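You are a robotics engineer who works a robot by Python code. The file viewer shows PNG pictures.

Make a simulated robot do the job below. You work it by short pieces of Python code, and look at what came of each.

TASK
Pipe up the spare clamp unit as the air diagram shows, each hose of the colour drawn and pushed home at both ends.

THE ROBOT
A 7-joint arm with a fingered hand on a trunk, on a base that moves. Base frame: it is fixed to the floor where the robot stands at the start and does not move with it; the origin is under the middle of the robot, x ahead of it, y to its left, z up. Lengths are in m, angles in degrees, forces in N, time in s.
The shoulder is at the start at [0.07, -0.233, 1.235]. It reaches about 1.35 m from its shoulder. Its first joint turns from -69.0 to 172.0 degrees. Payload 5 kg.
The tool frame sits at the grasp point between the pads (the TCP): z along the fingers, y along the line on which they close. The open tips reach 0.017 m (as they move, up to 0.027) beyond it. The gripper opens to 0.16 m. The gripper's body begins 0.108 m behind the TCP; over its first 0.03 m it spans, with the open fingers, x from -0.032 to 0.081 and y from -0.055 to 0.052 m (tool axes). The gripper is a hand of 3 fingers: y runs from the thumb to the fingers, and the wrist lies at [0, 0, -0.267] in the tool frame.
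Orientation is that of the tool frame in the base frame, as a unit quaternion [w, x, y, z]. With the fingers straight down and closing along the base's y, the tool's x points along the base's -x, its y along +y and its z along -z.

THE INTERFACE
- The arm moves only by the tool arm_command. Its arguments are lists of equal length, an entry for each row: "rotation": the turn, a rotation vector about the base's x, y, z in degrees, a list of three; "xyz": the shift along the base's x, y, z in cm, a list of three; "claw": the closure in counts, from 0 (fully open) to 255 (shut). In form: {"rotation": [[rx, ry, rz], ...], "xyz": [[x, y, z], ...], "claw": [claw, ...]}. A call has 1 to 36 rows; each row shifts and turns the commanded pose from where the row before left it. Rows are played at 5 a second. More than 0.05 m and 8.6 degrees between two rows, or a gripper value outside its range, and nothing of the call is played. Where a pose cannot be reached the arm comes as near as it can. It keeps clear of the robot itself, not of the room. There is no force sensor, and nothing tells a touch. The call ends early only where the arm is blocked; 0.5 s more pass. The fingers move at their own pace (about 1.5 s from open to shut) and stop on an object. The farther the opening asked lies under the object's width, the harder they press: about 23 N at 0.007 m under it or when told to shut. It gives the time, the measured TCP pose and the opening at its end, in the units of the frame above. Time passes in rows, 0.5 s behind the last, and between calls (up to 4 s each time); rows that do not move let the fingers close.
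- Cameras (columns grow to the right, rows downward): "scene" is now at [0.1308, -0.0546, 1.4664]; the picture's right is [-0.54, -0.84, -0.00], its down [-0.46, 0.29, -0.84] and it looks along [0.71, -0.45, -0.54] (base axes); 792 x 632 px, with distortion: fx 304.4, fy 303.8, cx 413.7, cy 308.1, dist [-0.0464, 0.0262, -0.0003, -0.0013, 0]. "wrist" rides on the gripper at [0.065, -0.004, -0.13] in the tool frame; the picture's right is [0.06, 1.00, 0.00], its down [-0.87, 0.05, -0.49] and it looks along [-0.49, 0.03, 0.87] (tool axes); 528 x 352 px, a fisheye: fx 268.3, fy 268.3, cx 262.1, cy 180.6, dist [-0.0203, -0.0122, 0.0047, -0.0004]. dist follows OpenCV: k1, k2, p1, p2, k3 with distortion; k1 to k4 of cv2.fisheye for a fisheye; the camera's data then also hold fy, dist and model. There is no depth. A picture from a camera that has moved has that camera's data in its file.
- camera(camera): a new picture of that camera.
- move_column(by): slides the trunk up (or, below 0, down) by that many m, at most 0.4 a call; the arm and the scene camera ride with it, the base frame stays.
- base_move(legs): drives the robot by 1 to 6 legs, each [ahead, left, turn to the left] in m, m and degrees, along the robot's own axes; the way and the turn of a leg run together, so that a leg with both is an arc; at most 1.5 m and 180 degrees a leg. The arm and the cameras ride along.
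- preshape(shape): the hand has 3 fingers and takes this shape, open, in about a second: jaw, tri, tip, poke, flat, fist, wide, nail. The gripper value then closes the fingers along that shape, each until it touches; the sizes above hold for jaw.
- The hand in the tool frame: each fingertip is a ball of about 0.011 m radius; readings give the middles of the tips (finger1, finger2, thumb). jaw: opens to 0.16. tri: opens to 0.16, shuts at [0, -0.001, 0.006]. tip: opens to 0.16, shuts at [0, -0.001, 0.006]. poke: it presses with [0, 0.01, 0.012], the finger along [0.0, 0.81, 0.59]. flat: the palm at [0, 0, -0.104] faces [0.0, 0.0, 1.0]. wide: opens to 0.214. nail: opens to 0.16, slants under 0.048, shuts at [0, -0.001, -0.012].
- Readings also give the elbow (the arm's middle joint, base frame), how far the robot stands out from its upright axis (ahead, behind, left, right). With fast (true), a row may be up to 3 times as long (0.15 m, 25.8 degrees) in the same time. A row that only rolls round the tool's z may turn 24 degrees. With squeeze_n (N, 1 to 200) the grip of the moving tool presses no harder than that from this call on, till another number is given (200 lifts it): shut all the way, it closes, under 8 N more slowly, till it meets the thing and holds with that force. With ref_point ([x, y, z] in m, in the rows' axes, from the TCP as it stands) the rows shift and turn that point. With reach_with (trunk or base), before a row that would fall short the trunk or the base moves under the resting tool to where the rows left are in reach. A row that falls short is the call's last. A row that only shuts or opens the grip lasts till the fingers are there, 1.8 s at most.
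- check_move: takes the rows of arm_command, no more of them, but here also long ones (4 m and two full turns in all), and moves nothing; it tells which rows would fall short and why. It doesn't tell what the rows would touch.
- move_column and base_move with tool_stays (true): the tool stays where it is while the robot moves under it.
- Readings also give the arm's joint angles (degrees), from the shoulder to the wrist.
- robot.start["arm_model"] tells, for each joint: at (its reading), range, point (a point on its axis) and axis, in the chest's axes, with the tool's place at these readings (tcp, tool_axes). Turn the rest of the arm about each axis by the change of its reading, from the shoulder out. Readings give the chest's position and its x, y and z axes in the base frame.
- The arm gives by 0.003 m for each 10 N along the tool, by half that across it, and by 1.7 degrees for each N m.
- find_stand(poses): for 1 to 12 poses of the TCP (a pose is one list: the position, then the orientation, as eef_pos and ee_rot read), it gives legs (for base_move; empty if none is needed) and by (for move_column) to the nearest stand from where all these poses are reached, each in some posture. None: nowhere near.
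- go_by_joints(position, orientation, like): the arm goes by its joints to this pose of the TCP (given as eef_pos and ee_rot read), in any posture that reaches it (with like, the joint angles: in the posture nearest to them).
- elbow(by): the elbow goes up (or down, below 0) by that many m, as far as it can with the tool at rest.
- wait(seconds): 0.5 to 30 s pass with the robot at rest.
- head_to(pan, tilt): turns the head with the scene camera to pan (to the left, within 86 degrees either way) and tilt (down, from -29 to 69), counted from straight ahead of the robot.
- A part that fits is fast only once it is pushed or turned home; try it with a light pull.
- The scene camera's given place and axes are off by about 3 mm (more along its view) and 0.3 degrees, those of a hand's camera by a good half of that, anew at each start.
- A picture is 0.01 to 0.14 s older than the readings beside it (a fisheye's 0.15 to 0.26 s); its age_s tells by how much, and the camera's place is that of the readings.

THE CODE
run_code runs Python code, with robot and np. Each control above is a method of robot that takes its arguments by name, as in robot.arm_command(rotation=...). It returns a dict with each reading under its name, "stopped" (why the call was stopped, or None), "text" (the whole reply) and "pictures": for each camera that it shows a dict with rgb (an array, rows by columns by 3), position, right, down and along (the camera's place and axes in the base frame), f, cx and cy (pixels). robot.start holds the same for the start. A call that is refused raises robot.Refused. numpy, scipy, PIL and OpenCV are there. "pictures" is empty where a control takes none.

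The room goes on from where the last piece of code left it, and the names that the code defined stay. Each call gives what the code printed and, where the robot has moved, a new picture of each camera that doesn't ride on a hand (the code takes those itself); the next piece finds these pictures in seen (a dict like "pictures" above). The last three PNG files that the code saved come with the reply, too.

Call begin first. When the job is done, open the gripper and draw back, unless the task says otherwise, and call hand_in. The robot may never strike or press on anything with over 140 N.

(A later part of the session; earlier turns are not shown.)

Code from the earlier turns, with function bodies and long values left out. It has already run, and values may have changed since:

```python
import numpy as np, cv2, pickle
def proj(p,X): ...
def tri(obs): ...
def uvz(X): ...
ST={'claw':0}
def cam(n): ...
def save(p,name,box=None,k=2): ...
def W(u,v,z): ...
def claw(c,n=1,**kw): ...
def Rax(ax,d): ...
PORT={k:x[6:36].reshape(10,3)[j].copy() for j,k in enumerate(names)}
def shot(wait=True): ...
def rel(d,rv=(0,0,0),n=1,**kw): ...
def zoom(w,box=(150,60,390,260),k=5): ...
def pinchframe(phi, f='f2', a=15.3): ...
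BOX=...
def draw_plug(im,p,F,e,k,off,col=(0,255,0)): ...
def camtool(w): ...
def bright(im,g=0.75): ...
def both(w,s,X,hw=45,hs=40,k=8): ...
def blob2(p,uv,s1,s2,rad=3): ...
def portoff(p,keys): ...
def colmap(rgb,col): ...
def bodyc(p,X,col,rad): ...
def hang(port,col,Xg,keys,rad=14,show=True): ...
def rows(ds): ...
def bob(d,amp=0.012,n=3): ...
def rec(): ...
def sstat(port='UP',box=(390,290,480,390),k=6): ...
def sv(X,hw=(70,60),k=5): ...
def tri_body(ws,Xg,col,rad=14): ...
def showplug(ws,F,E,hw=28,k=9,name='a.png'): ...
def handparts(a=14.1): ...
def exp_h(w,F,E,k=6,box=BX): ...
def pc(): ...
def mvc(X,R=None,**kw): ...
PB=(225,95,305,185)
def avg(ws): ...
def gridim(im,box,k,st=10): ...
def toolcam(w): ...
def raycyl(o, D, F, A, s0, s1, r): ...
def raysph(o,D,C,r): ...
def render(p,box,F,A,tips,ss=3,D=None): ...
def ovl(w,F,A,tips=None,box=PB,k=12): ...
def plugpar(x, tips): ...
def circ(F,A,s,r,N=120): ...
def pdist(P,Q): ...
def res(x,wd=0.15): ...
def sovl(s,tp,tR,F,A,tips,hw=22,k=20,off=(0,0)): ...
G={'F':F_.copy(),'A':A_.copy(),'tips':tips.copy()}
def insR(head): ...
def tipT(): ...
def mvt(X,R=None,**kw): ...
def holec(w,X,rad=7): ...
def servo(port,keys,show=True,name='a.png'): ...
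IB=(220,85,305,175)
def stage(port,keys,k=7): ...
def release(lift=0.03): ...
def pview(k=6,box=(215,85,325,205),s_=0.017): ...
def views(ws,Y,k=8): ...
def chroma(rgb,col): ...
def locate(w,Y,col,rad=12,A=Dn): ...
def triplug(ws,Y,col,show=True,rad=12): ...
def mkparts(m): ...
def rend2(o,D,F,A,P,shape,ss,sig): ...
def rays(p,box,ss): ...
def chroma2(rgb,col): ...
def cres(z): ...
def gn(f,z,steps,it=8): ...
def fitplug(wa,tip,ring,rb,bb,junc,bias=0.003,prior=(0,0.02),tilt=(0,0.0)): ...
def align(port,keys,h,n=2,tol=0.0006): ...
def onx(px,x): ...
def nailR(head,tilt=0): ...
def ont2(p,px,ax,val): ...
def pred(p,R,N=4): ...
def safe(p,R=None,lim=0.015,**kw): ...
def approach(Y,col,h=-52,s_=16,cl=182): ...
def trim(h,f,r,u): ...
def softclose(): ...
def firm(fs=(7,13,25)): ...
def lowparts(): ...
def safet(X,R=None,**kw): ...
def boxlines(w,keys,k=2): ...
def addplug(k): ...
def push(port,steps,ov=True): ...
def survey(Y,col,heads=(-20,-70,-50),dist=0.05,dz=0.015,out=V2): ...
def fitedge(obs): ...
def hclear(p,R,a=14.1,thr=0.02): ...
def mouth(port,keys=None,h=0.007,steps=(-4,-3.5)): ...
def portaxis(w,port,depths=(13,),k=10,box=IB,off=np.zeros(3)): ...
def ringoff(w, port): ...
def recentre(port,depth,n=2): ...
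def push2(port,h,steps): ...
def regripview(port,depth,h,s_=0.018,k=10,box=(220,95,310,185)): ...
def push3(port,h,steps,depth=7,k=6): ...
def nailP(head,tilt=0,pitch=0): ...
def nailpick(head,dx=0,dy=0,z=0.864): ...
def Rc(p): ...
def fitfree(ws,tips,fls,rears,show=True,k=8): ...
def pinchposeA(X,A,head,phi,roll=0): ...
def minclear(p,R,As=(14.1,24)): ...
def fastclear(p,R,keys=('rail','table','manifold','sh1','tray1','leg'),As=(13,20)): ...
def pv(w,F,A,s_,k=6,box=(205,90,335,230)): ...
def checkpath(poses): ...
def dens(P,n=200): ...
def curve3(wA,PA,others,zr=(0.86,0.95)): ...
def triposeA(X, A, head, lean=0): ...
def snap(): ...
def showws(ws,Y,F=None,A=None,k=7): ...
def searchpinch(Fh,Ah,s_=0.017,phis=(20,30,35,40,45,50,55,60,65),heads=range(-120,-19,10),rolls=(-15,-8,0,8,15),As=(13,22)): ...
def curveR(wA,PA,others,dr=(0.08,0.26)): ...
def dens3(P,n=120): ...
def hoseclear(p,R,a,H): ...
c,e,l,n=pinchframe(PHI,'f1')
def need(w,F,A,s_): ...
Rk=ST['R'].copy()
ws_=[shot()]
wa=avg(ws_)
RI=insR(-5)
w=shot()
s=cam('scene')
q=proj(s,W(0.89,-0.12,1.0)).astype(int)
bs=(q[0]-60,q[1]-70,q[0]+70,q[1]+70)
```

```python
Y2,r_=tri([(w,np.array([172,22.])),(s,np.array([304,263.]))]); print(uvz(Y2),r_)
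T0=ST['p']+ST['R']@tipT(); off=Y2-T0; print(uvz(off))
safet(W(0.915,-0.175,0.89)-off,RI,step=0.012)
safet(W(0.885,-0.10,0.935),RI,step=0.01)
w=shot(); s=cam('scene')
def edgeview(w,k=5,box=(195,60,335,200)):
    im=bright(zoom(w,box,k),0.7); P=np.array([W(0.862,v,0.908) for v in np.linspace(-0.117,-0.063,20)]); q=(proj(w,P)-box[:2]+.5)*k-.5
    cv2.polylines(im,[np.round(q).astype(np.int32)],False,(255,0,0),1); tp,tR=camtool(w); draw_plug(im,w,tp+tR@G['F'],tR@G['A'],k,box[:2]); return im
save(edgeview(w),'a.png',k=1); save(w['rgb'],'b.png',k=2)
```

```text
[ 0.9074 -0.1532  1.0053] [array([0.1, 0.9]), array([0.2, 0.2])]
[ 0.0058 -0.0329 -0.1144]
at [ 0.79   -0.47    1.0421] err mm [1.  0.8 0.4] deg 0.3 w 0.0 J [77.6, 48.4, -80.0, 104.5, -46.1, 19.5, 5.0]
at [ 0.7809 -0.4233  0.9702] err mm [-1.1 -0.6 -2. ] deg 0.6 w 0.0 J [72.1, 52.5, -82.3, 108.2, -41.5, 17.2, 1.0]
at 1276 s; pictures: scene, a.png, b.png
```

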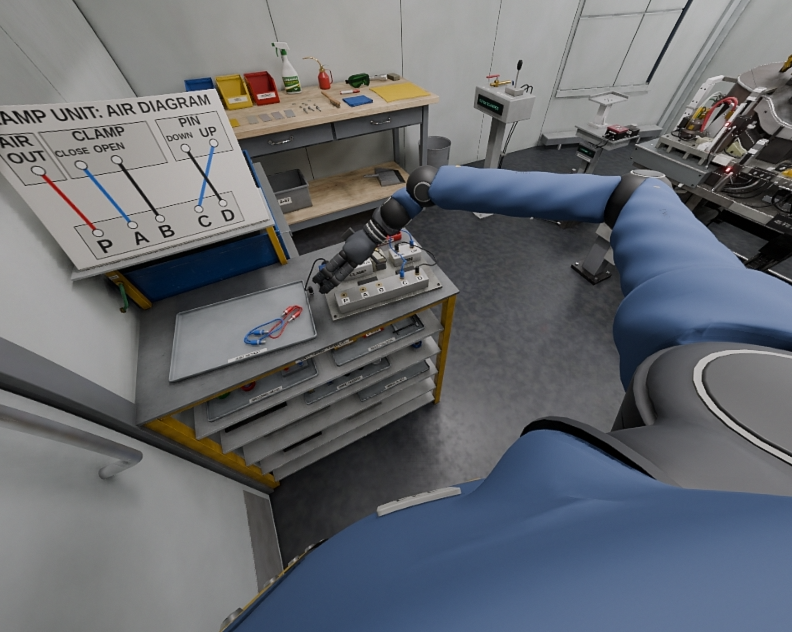

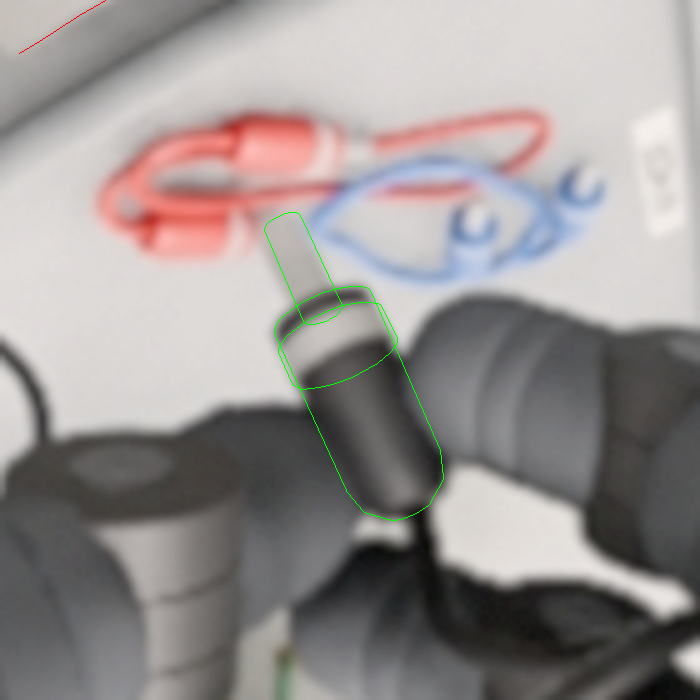

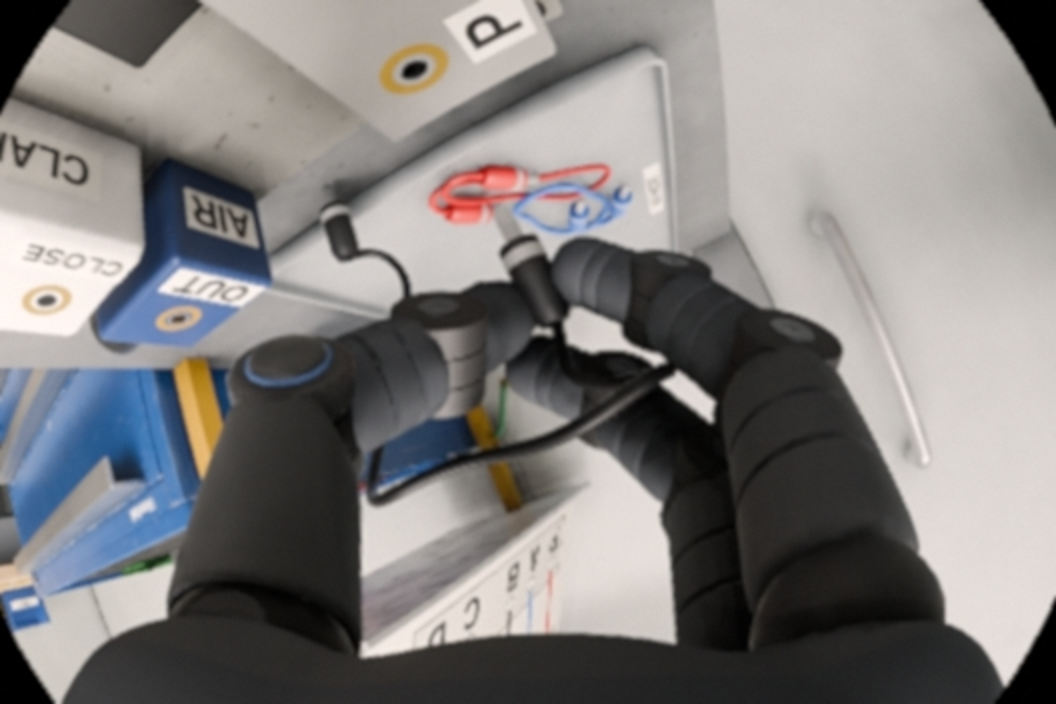

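```python
safet(W(0.871,-0.095,0.912),RI,step=0.008); w1=shot()
safet(W(0.868,-0.095,0.8995),RI,step=0.005); w2=shot()
claw(255,n=2,squeeze_n=6); w3=shot()
save(np.hstack([edgeview(w_,k=4) for w_ in (w1,w2,w3)]),'a.png',k=1)
```

```text
at [ 0.7698 -0.4132  0.9499] err mm [-1.  -0.3  0.7] deg 0.3 w 0.0 J [70.7, 53.5, -82.7, 108.2, -41.0, 17.0, -0.2]
pred {'h_manifold': 0.009} [ 70.  54. -83. 107. -40.  18.  -2.]
at [ 0.7687 -0.4121  0.9369] err mm [ 0.7 -0.3  0.2] deg 0.3 w 0.0 J [69.9, 53.5, -82.9, 107.6, -40.6, 17.0, -1.2]
claw 255 w 0.0 [[0.0149, 0.0152, 0.0079], [-0.0152, 0.0051, 0.005], [-0.0006, -0.011, 0.0049]]
at 1281 s; pictures: scene, a.png
```

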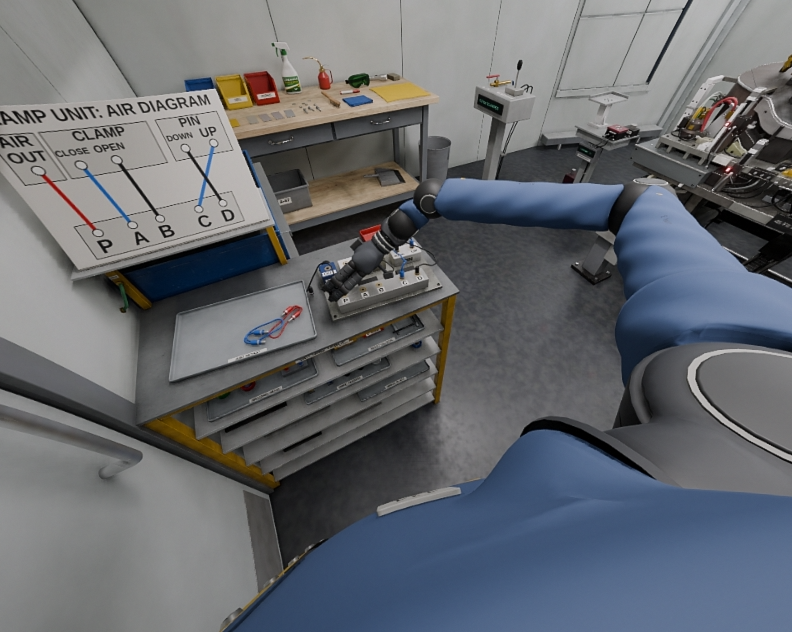

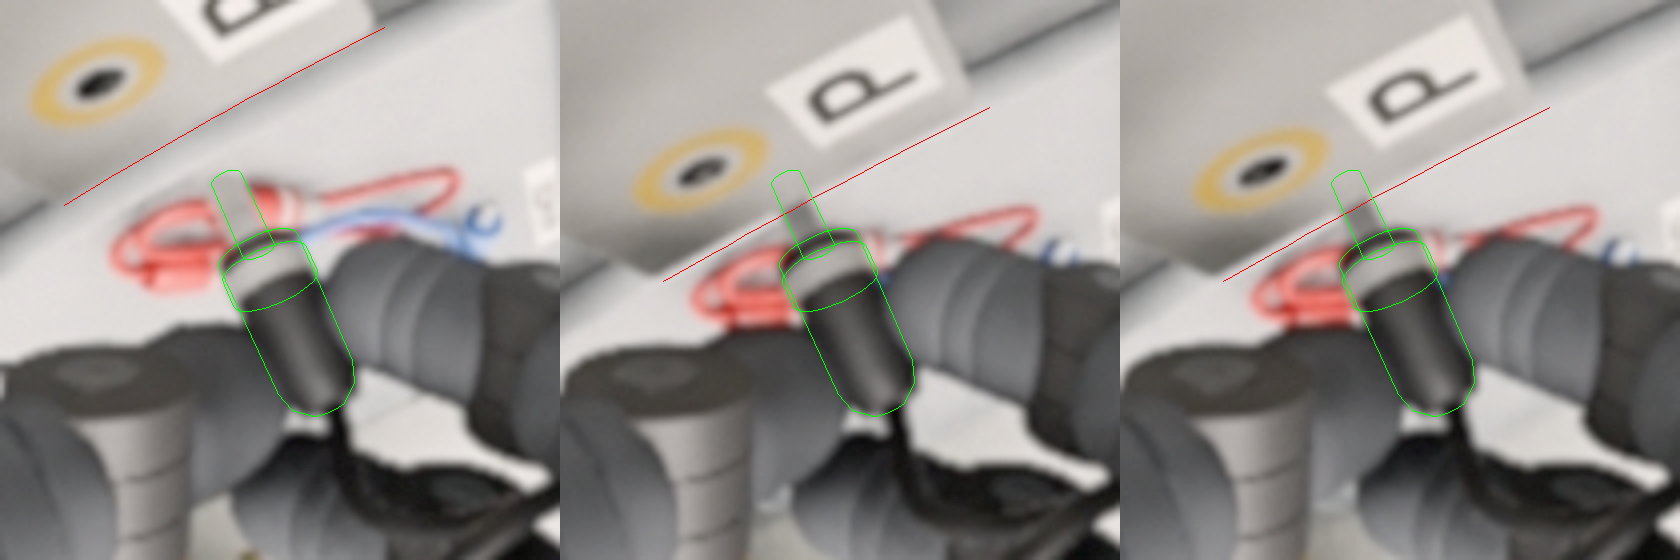

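```python
tp_=np.array(ST['r']['fingertips']); cT=(tp_[0]+tp_[2])/2; lT=(tp_[0]-tp_[2])/np.linalg.norm(tp_[0]-tp_[2])
R0p=RI.copy(); C0p=W(0.861,-0.095,0.8995)-RI@tipT()+RI@cT; Lw=RI@lT
sg=1 if -(Rax(Lw,10)@RI)[2,2]>-RI[2,2] else -1
ims=[]
for ang in (0,12,24):
    R_=Rax(Lw,sg*ang)@RI; safe(C0p-R_@cT,R_,step=0.003,astep=2); w=shot(); ims.append(edgeview(w,k=4)); print(ST['r']['fingertips'])
save(np.hstack(ims),'a.png',k=1)
```

```text
pred {'h_manifold': 0.006} [ 70.  54. -83. 107. -41.  18.  -2.]
at [ 0.7619 -0.4093  0.937 ] err mm [ 0.4 -0.   0.3] deg 0.2 w 0.0 J [69.8, 54.0, -82.9, 107.5, -40.7, 17.5, -2.0]
[[0.0152, 0.0163, 0.0072], [-0.0152, 0.0051, 0.005], [-0.0003, -0.0106, 0.0053]]
pred {'h_manifold': 0.005} [ 76.  50. -85. 108. -51.  12.   2.]
at [ 0.7634 -0.4101  0.9358] err mm [ 0.5 -0.1 -1.2] deg 0.3 w 0.0 J [75.7, 50.3, -84.9, 108.5, -51.5, 10.6, 3.2]
[[0.0152, 0.0151, 0.0077], [-0.0152, 0.0051, 0.005], [-0.0005, -0.0106, 0.0052]]
pred {'h_manifold': 0.004} [ 82.  45. -88. 107. -61.   7.   8.]
at [ 0.7631 -0.4091  0.9362] err mm [-1.3  1.7 -0.6] deg 0.5 w 0.0 J [81.4, 45.4, -87.6, 108.3, -61.6, 6.1, 8.6]
[[0.0152, 0.0151, 0.0077], [-0.0155, 0.0071, 0.005], [-0.0004, -0.011, 0.0049]]
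at 1289 s; pictures: scene, a.png
```

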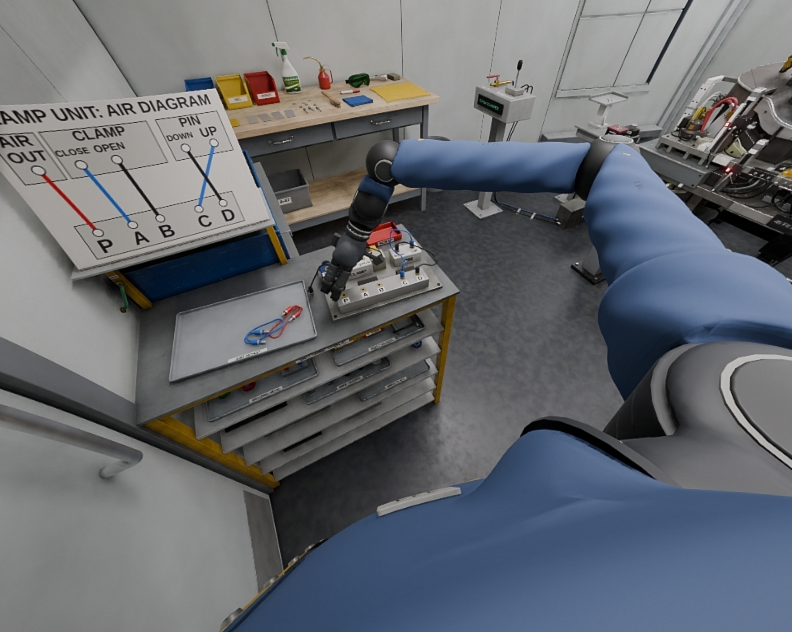

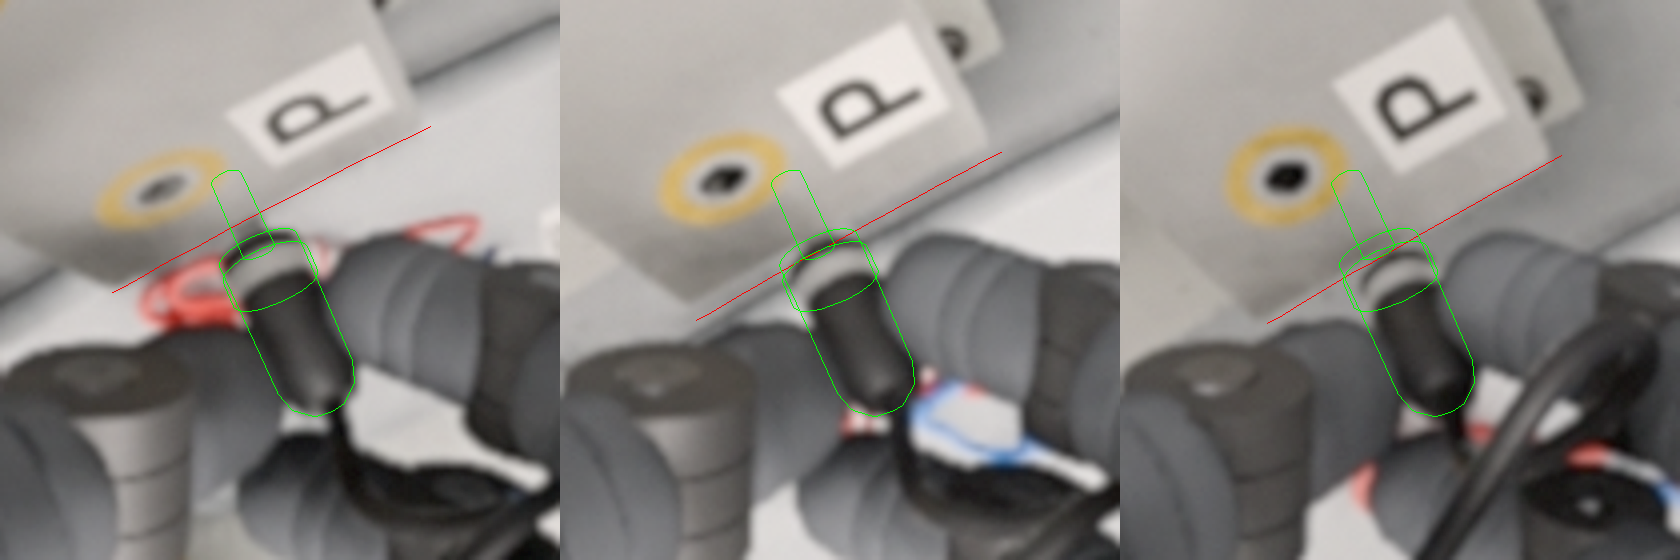

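```python
R_=Rax(Lw,sg*36)@RI; safe(C0p-R_@cT+[0,0,0.001],R_,step=0.003,astep=2); w=shot(); a=edgeview(w,k=4)
rel(W(0.004,0,0),n=2); claw(255,n=2,squeeze_n=12); rel([0,0,0.03],n=3); claw(255,n=2,squeeze_n=25); w=shot(); b=edgeview(w,k=4)
save(np.hstack([a,b]),'a.png',k=1); save(w['rgb'],'b.png',k=2)
```

```text
pred {'h_manifold': 0.005} [ 86.  39. -91. 106. -71.   4.  14.]
at [ 0.7668 -0.4127  0.9385] err mm [ 1.  -1.1  1.1] deg 0.6 w 0.0 J [87.0, 38.7, -91.3, 106.3, -71.2, 4.2, 15.3]
claw 255 w 0.0 [[0.0152, 0.0151, 0.0077], [-0.0155, 0.0048, 0.0042], [0.0001, -0.0104, 0.0056]]
claw 255 w 0.0 [[0.0152, 0.0151, 0.0077], [-0.0149, 0.0039, 0.0035], [0.0003, -0.0092, 0.0045]]
at 1296 s; pictures: scene, a.png, b.png
```

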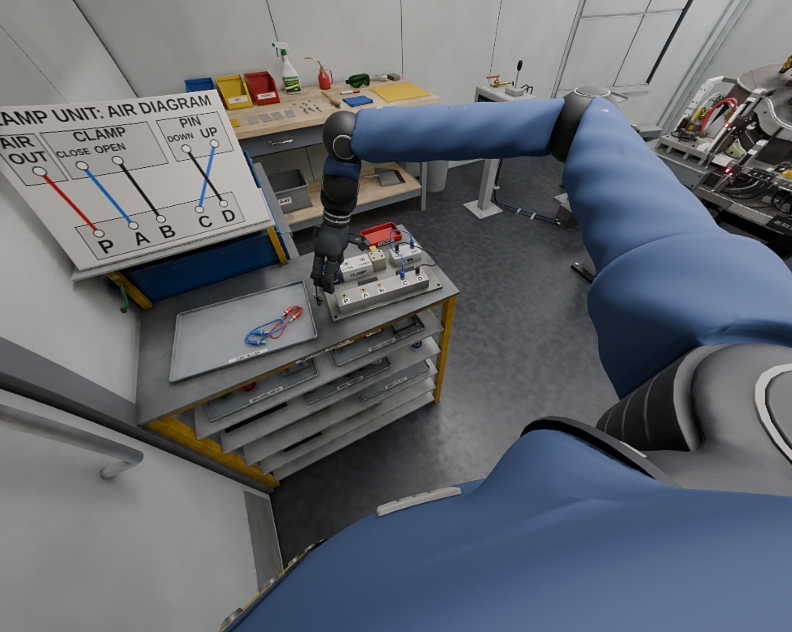

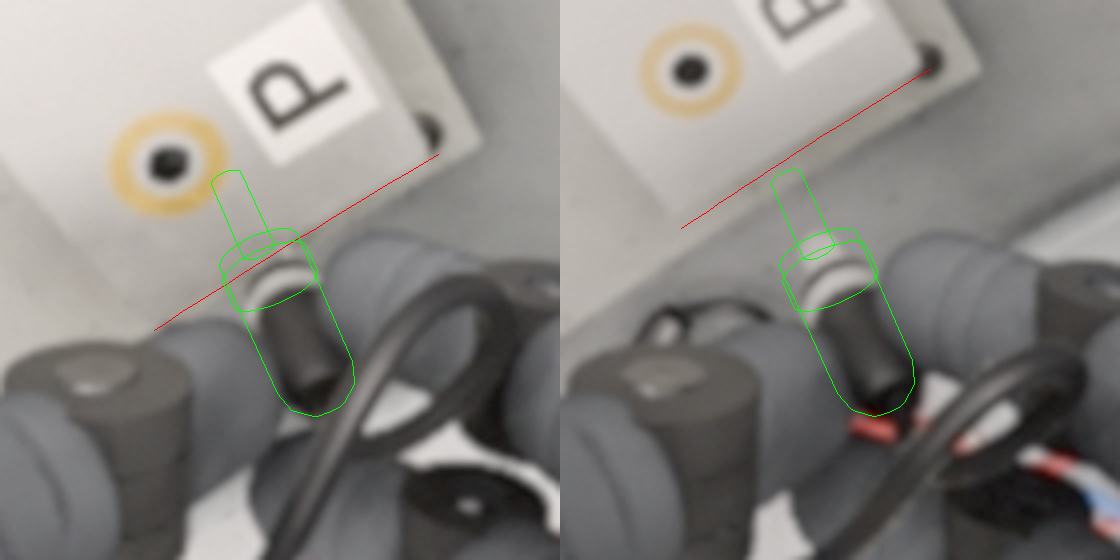

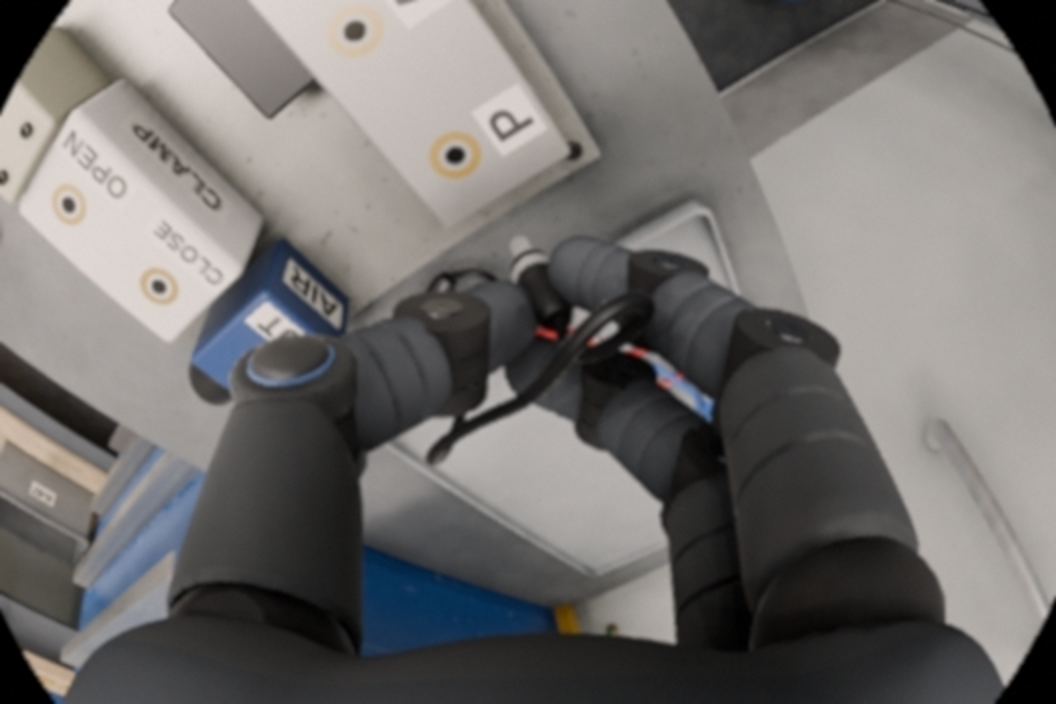

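```python
PHI=22; c,e,l,n=pinchframe(PHI,'f1')
mvc(W(0.87,-0.08,1.08),step=0.012)
ws_=[shot()]
for d in (W(0.0,0.03,0),W(-0.01,0.04,0),W(-0.02,0.04,0.0)):
    rel(d,n=3); ws_.append(shot())
wa=avg(ws_[2:]); save(np.hstack([gridim(bright(zoom(x,PB,11),0.7),PB,11) for x in (avg(ws_[:2]),wa)]),'a.png',k=1); print(wa['tips']); save(ws_[-1]['rgb'],'b.png',k=2)
```

```text
at [ 0.7835 -0.3987  1.0874] err mm [ 0.6 -0.1  0.3] deg 0.2 w 0.0 J [104.9, 38.3, -97.7, 111.1, -69.7, 16.8, 24.2]
[[ 0.0151  0.0146  0.0092]
 [-0.0149  0.0039  0.0035]
 [ 0.0003 -0.0092  0.0045]]
at 1307 s; pictures: scene, a.png, b.png
```

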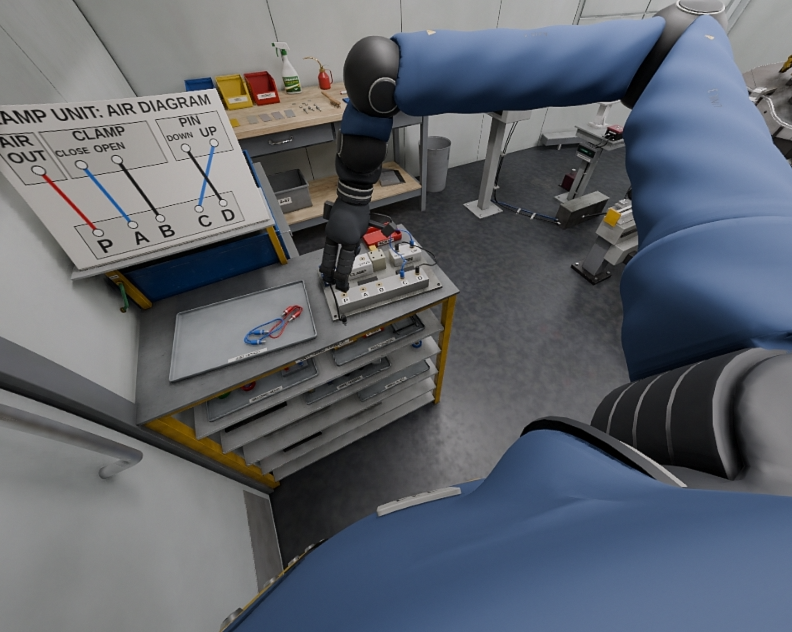

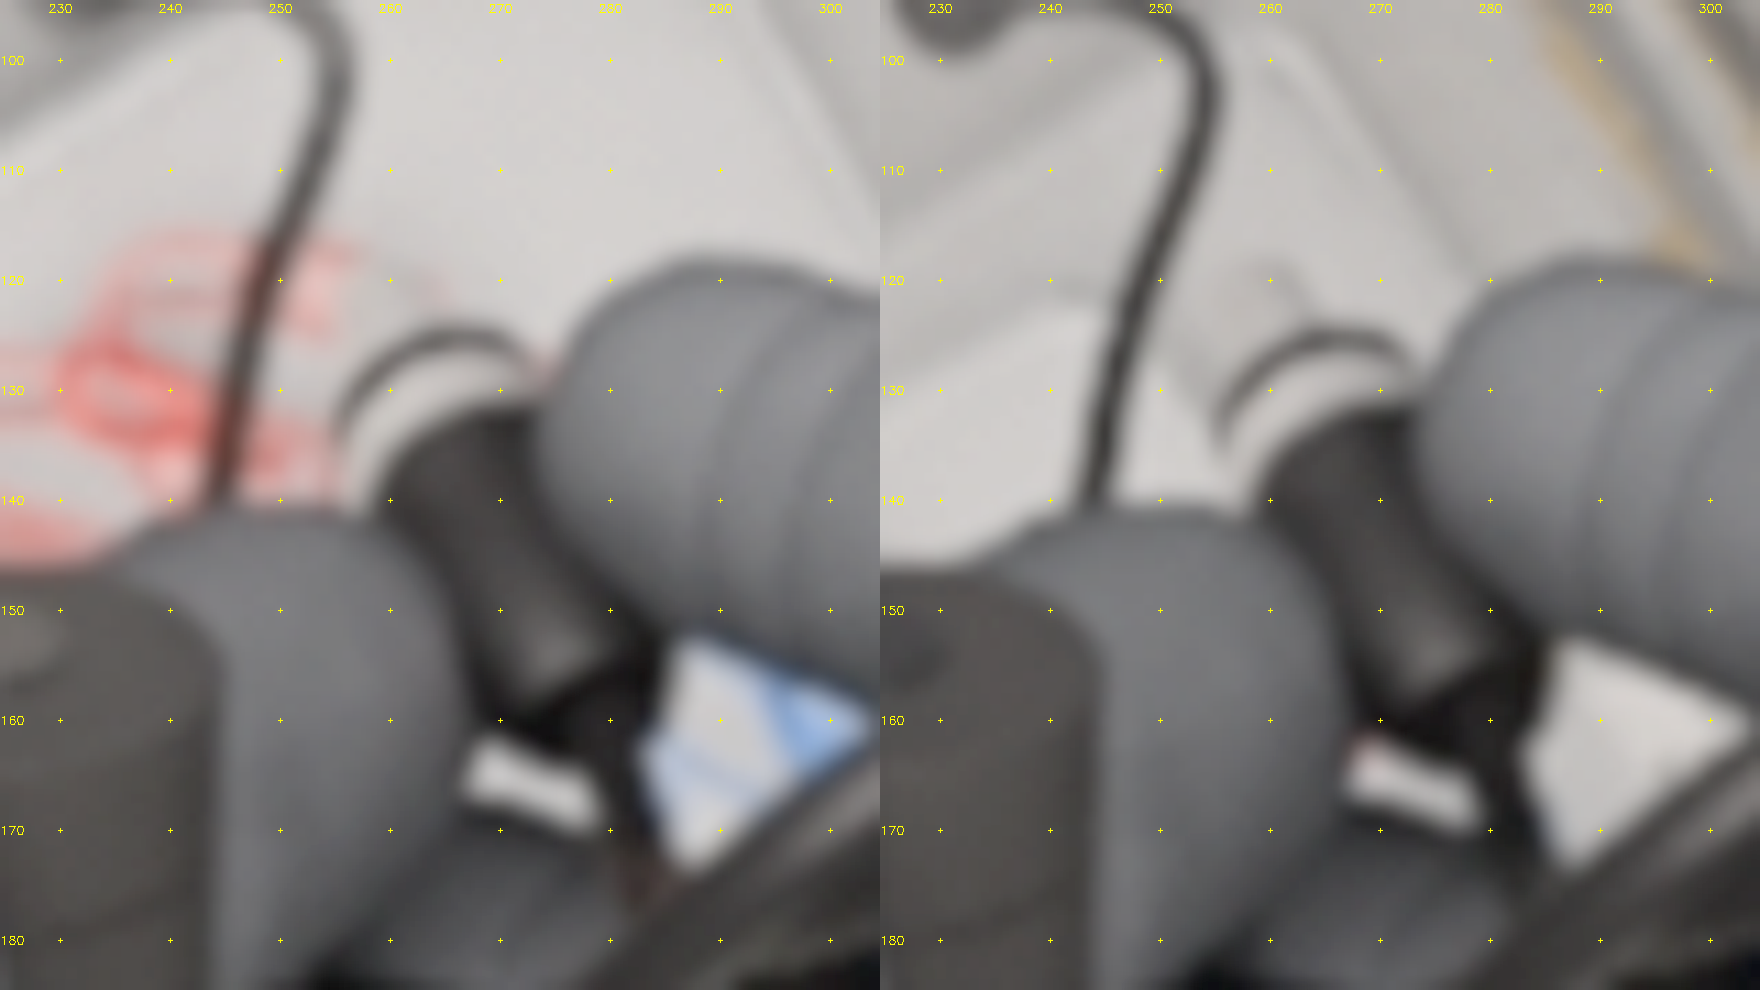

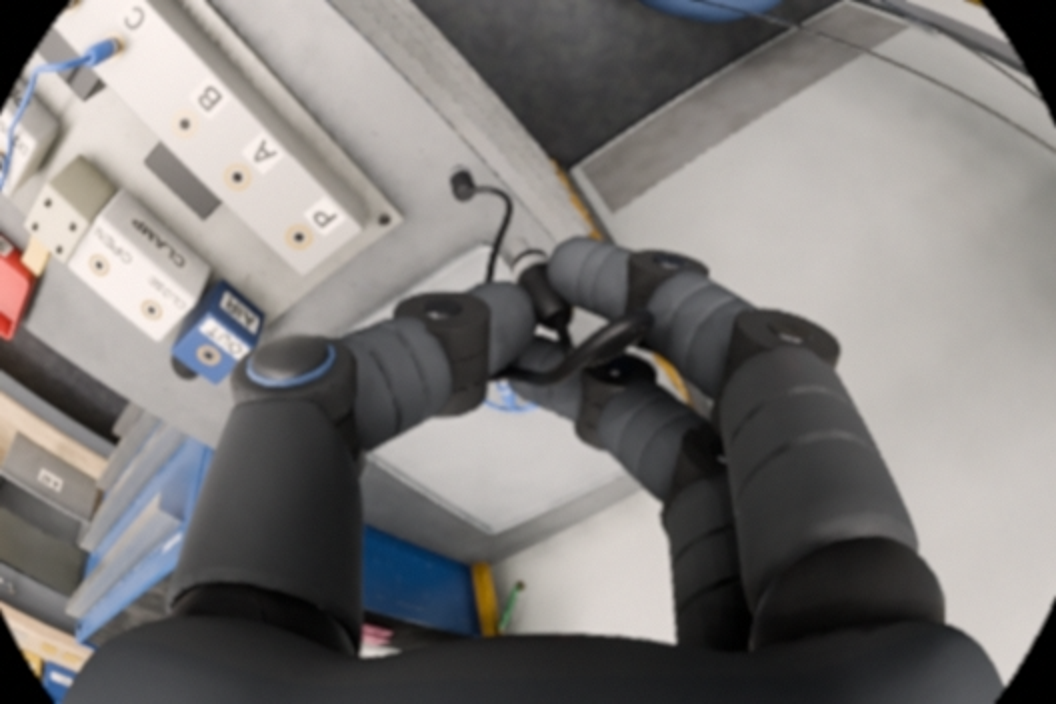

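```python
fitplug(wa,[(255.5,121),(258,118.2),(261,118.3),(263,120.5)],[(255.3,134),(257.5,128.5),(262,125),(267,124),(271.5,125.5)],[(256.5,134),(259.5,129.5),(264,126.8),(268.5,126.5),(272,128)],[(258.5,140),(260.5,135.5),(265,132.3),(271,131.2)],np.array([279,161]),bias=0,prior=(0,0.2))
lowparts(); print('lean',np.degrees(np.arccos(G['A'][2])))
save(np.hstack([ovl(x,G['F'],G['A'],G['tips'],box=PB,k=9) for x in (wa,w)]),'a.png',k=1)
for h in (-90,-120,-140,-160):
    R_=insR(h); p_=PORT['B']-[0,0,0.013]-R_@tipT(); print('B',h,hclear(p_,R_,thr=0.025),checkpath([(W(0.76,0.02,1.06),R_),(p_,R_)]))
```

```text
de,dl,s,tilt_l,tilt_e [ 0.42  1.22 13.07  1.17 -6.11] rms 0.34 F [0.0116 0.0001 0.0189] A [ 0.2847 -0.2979  0.9112]
{'f1': np.float64(1.2), 'f2': np.float64(11.8), 'th': np.float64(2.6), 'f1n-1': np.float64(1.8), 'f2n-1': np.float64(12.4), 'thn-1': np.float64(1.6), 'f1n1': np.float64(-1.3), 'f2n1': np.float64(9.3), 'thn1': np.float64(-1.5)}
lean 24.331773676188174
B -90 {'manifold': (0.0, 'tnail'), 'plC': (16.8, 'tdj')} every row is in reach
B -120 {'manifold': (0.0, 'tnail')} every row is in reach
B -140 {'manifold': (0.0, 'tnail')} would fall short: row 16, 17 (row 16: joint 5, 7 at its end (1 is at the shoulder); short by 0.002 m and 3.0 degrees; another posture of the arm reaches the last pose; with reach_with the robot looks for a place from which the rows are in reach)
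B -160 {'manifold': (0.0, 'tnail')} would fall short: row 17, 18, 19, 20 (row 17: joint 5, 7 at its end (1 is at the shoulder); short by 0.004 m and 8.0 degrees; another posture of the arm reaches the last pose; with reach_with the robot looks for a place from which the rows are in reach)
at 1307 s; pictures: scene, a.png
```

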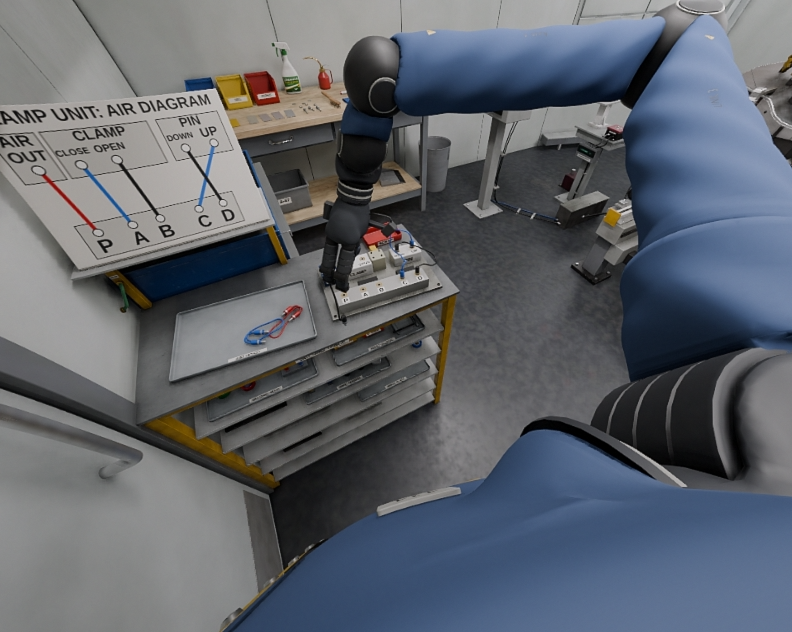

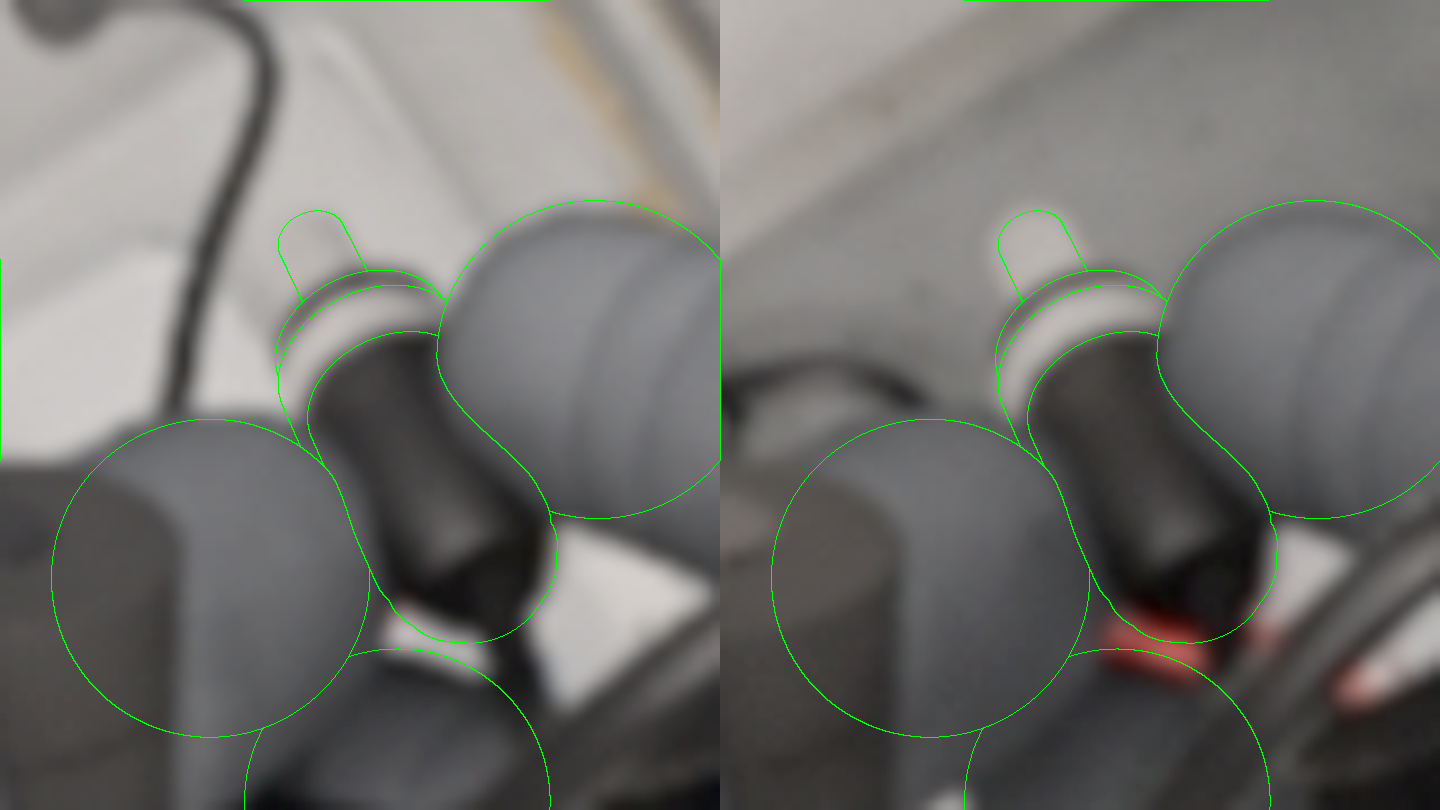

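```python
RI=insR(-120)
safet(W(0.80,0.03,1.05),insR(-65),step=0.015,astep=5); safet(W(0.78,0.03,1.03),RI,step=0.015,astep=5); robot.wait(seconds=1)
w=shot(); s=cam('scene'); save(w['rgb'],'a.png',k=2)
q=proj(s,W(0.76,0.0,0.96)).astype(int); bs=(q[0]-60,q[1]-70,q[0]+70,q[1]+70); save(gridim(zoom(s,bs,6),bs,6),'b.png',k=1)
```

```text
at [ 0.747  -0.2677  1.0828] err mm [-0.2  0.1 -0.8] deg 0.4 w 0.0 J [105.1, 52.0, -95.0, 138.8, -71.1, -6.6, 92.1]
at [ 0.7317 -0.2526  1.0644] err mm [1.7 0.2 0.8] deg 0.4 w 0.0 J [124.0, 30.9, -119.7, 141.6, -73.1, -11.8, 166.0]
at 1315 s; pictures: scene, a.png, b.png
```

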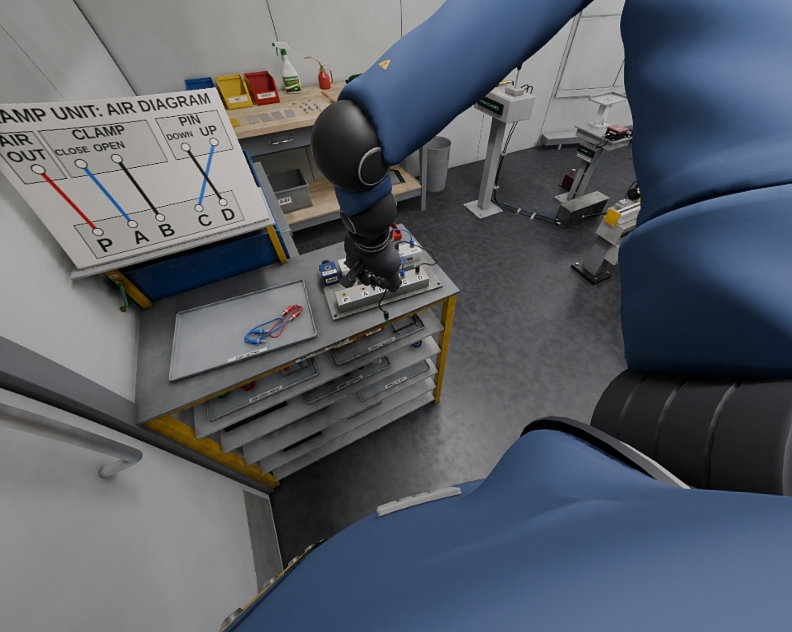

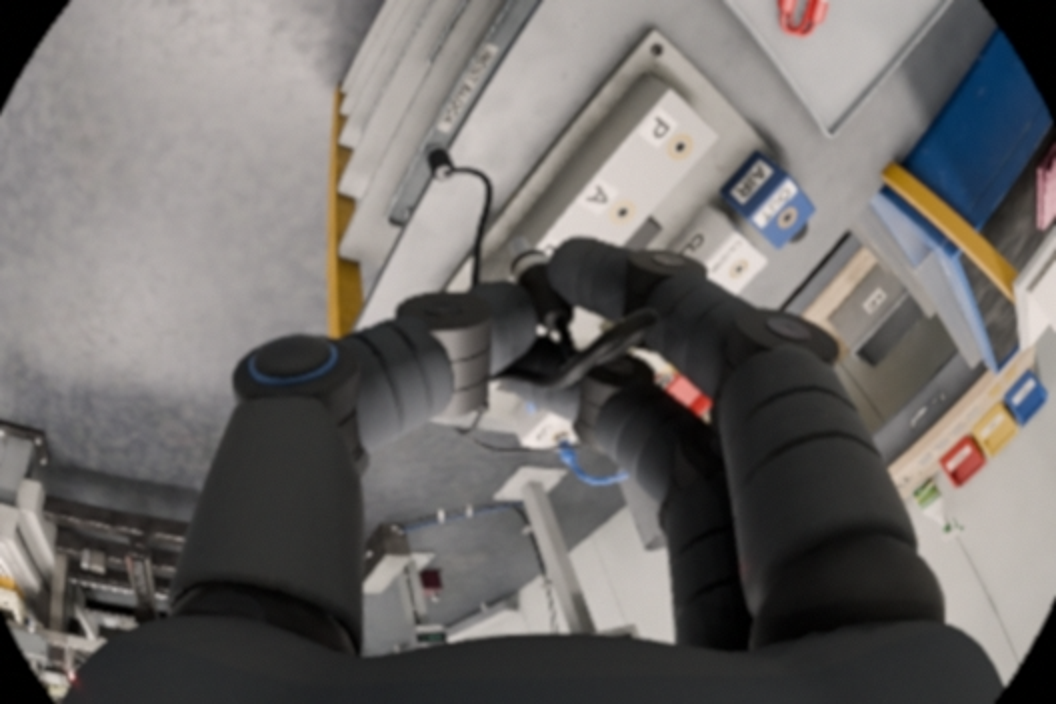

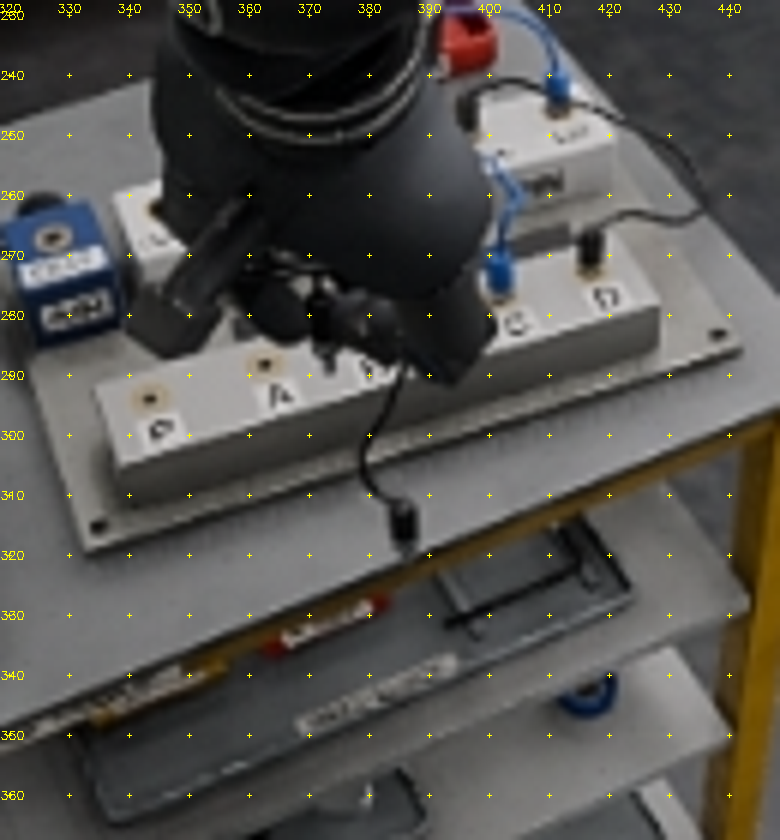

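```python
Y2,r_=tri([(w,np.array([220,81.])),(s,np.array([385.7,314.5]))]); print(uvz(Y2),r_)
T0=ST['p']+ST['R']@tipT(); off=Y2-T0; print(uvz(off))
safet(W(0.745,-0.012,0.885)-off,RI,step=0.012)
safet(PORT['B']+W(0.003,0.03,0.03),RI,step=0.01)
safet(PORT['B']+W(0,0,0.015),RI,step=0.008)
w,T,o=servo('B',['B','A'],show=False)
save(w['rgb'],'b.png',k=2); save(np.hstack([bright(zoom(w,IB,9)),ovl(w,G['F'],G['A'],G['tips'],box=IB,k=9)]),'a.png',k=1)
```

```text
[0.7556 0.0226 0.9158] [array([-0.3,  1.5]), array([-0.4,  0.4])]
[-0.0249 -0.0075 -0.1141]
at [ 0.7086 -0.2801  1.0306] err mm [ 0.6  1.  -2. ] deg 0.3 w 0.0 J [120.5, 32.2, -122.1, 137.1, -71.8, -15.3, 160.2]
at [ 0.6542 -0.3282  0.9728] err mm [-0.1 -1.3  1.2] deg 0.1 w 0.0 J [114.2, 36.6, -124.9, 128.5, -67.4, -20.8, 147.6]
at [ 0.6413 -0.3549  0.9562] err mm [ 0.8 -1.2 -0.4] deg 0.2 w 0.0 J [112.4, 36.3, -125.6, 124.3, -65.2, -21.3, 143.6]
port offs mm {'B': array([ 1.4, -0.4]), 'A': array([ 1.1, -1.4])} tip-port [ 2.6 -0.9 14.4] axis [ 0.004  0.001 -1.   ]
at 1322 s; pictures: scene, b.png, a.png
```

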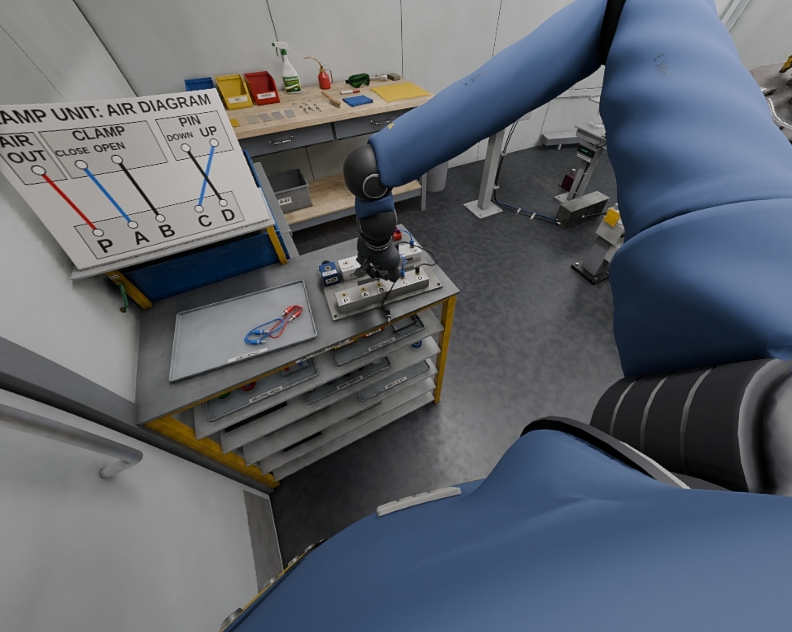

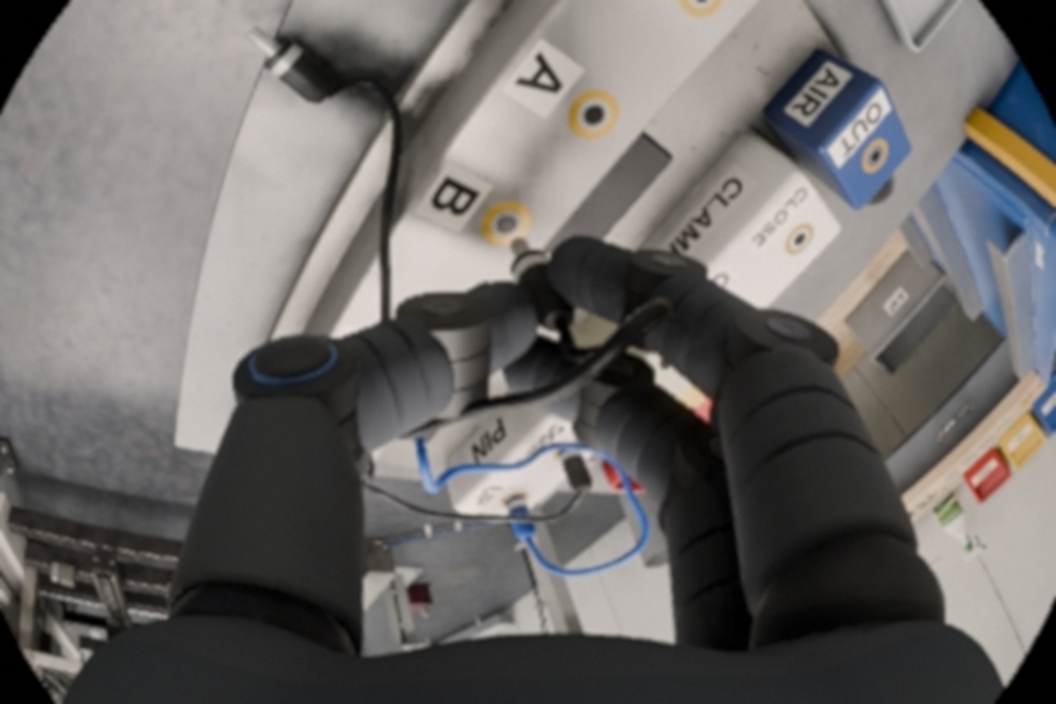

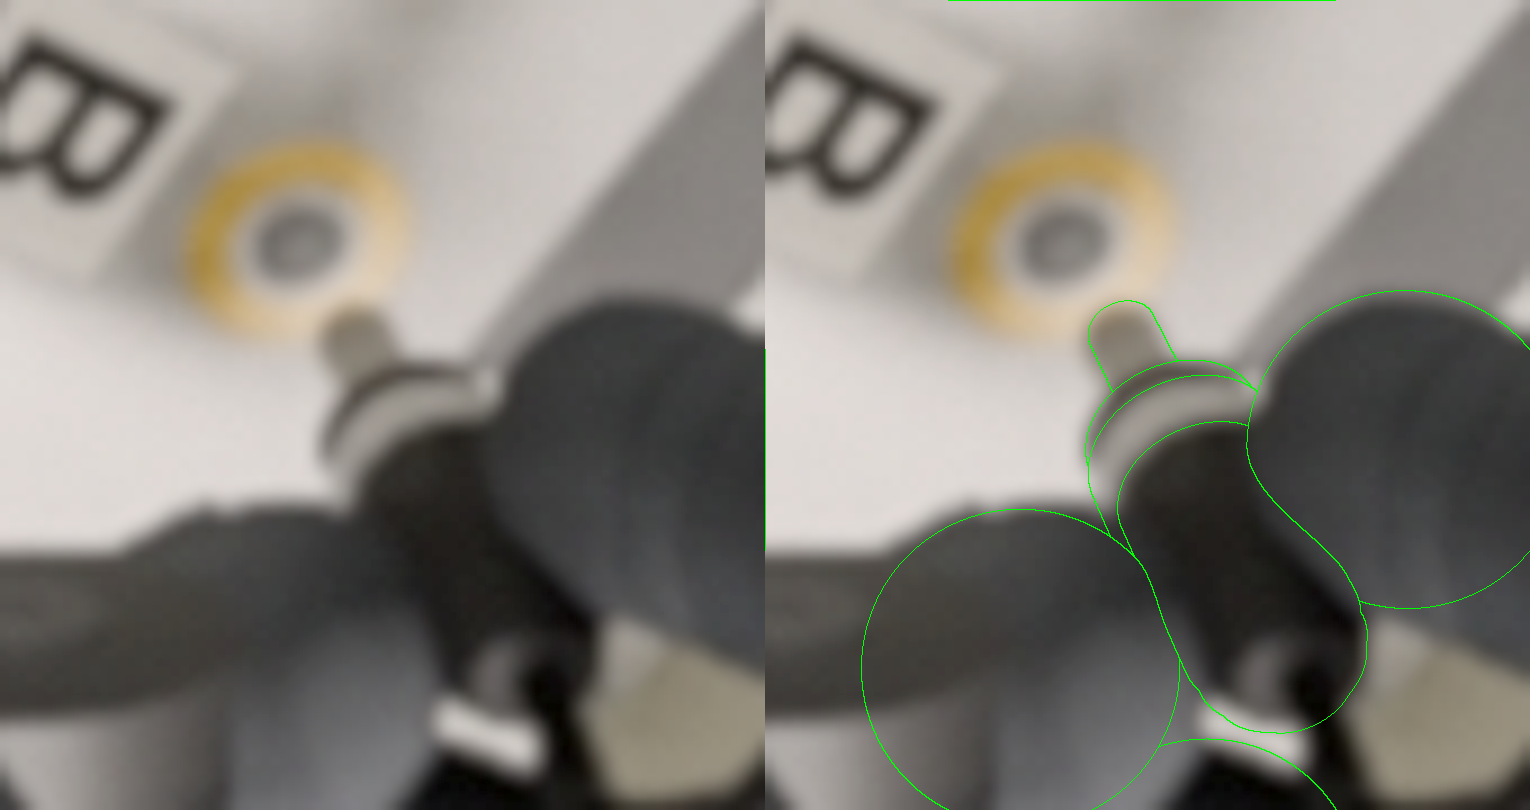

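```python
mouth('B',h=0.008,steps=(-3.5,-3))
```

```text
port offs mm {'B': array([ 1.4, -0.6])} tip-port [ 2.6 -0.9 14.4] axis [ 0.004  0.001 -1.   ]
port offs mm {'B': array([-0.2, -0.2])} tip-port [0.5 1.1 8. ] axis [-0.004  0.006 -1.   ]
port offs mm {'B': array([ 0.8, -1. ])} tip-port [ 0.7 -0.2  8.8] axis [ 0.     0.005 -1.   ]
port offs mm {'B': array([ 0.6, -1.6])} tip-port [ 0.3 -2.   8.4] axis [-0.002  0.004 -1.   ]
left [ 0.3  0.5 -0.4]
port offs mm {} tip-port [ 0.9 -1.2  5.1] axis [-0.001  0.003 -1.   ]
port offs mm {} tip-port [ 0.7 -0.3  2.4] axis [-0.     0.003 -1.   ]
at 1329 s; pictures: scene, a.png
```

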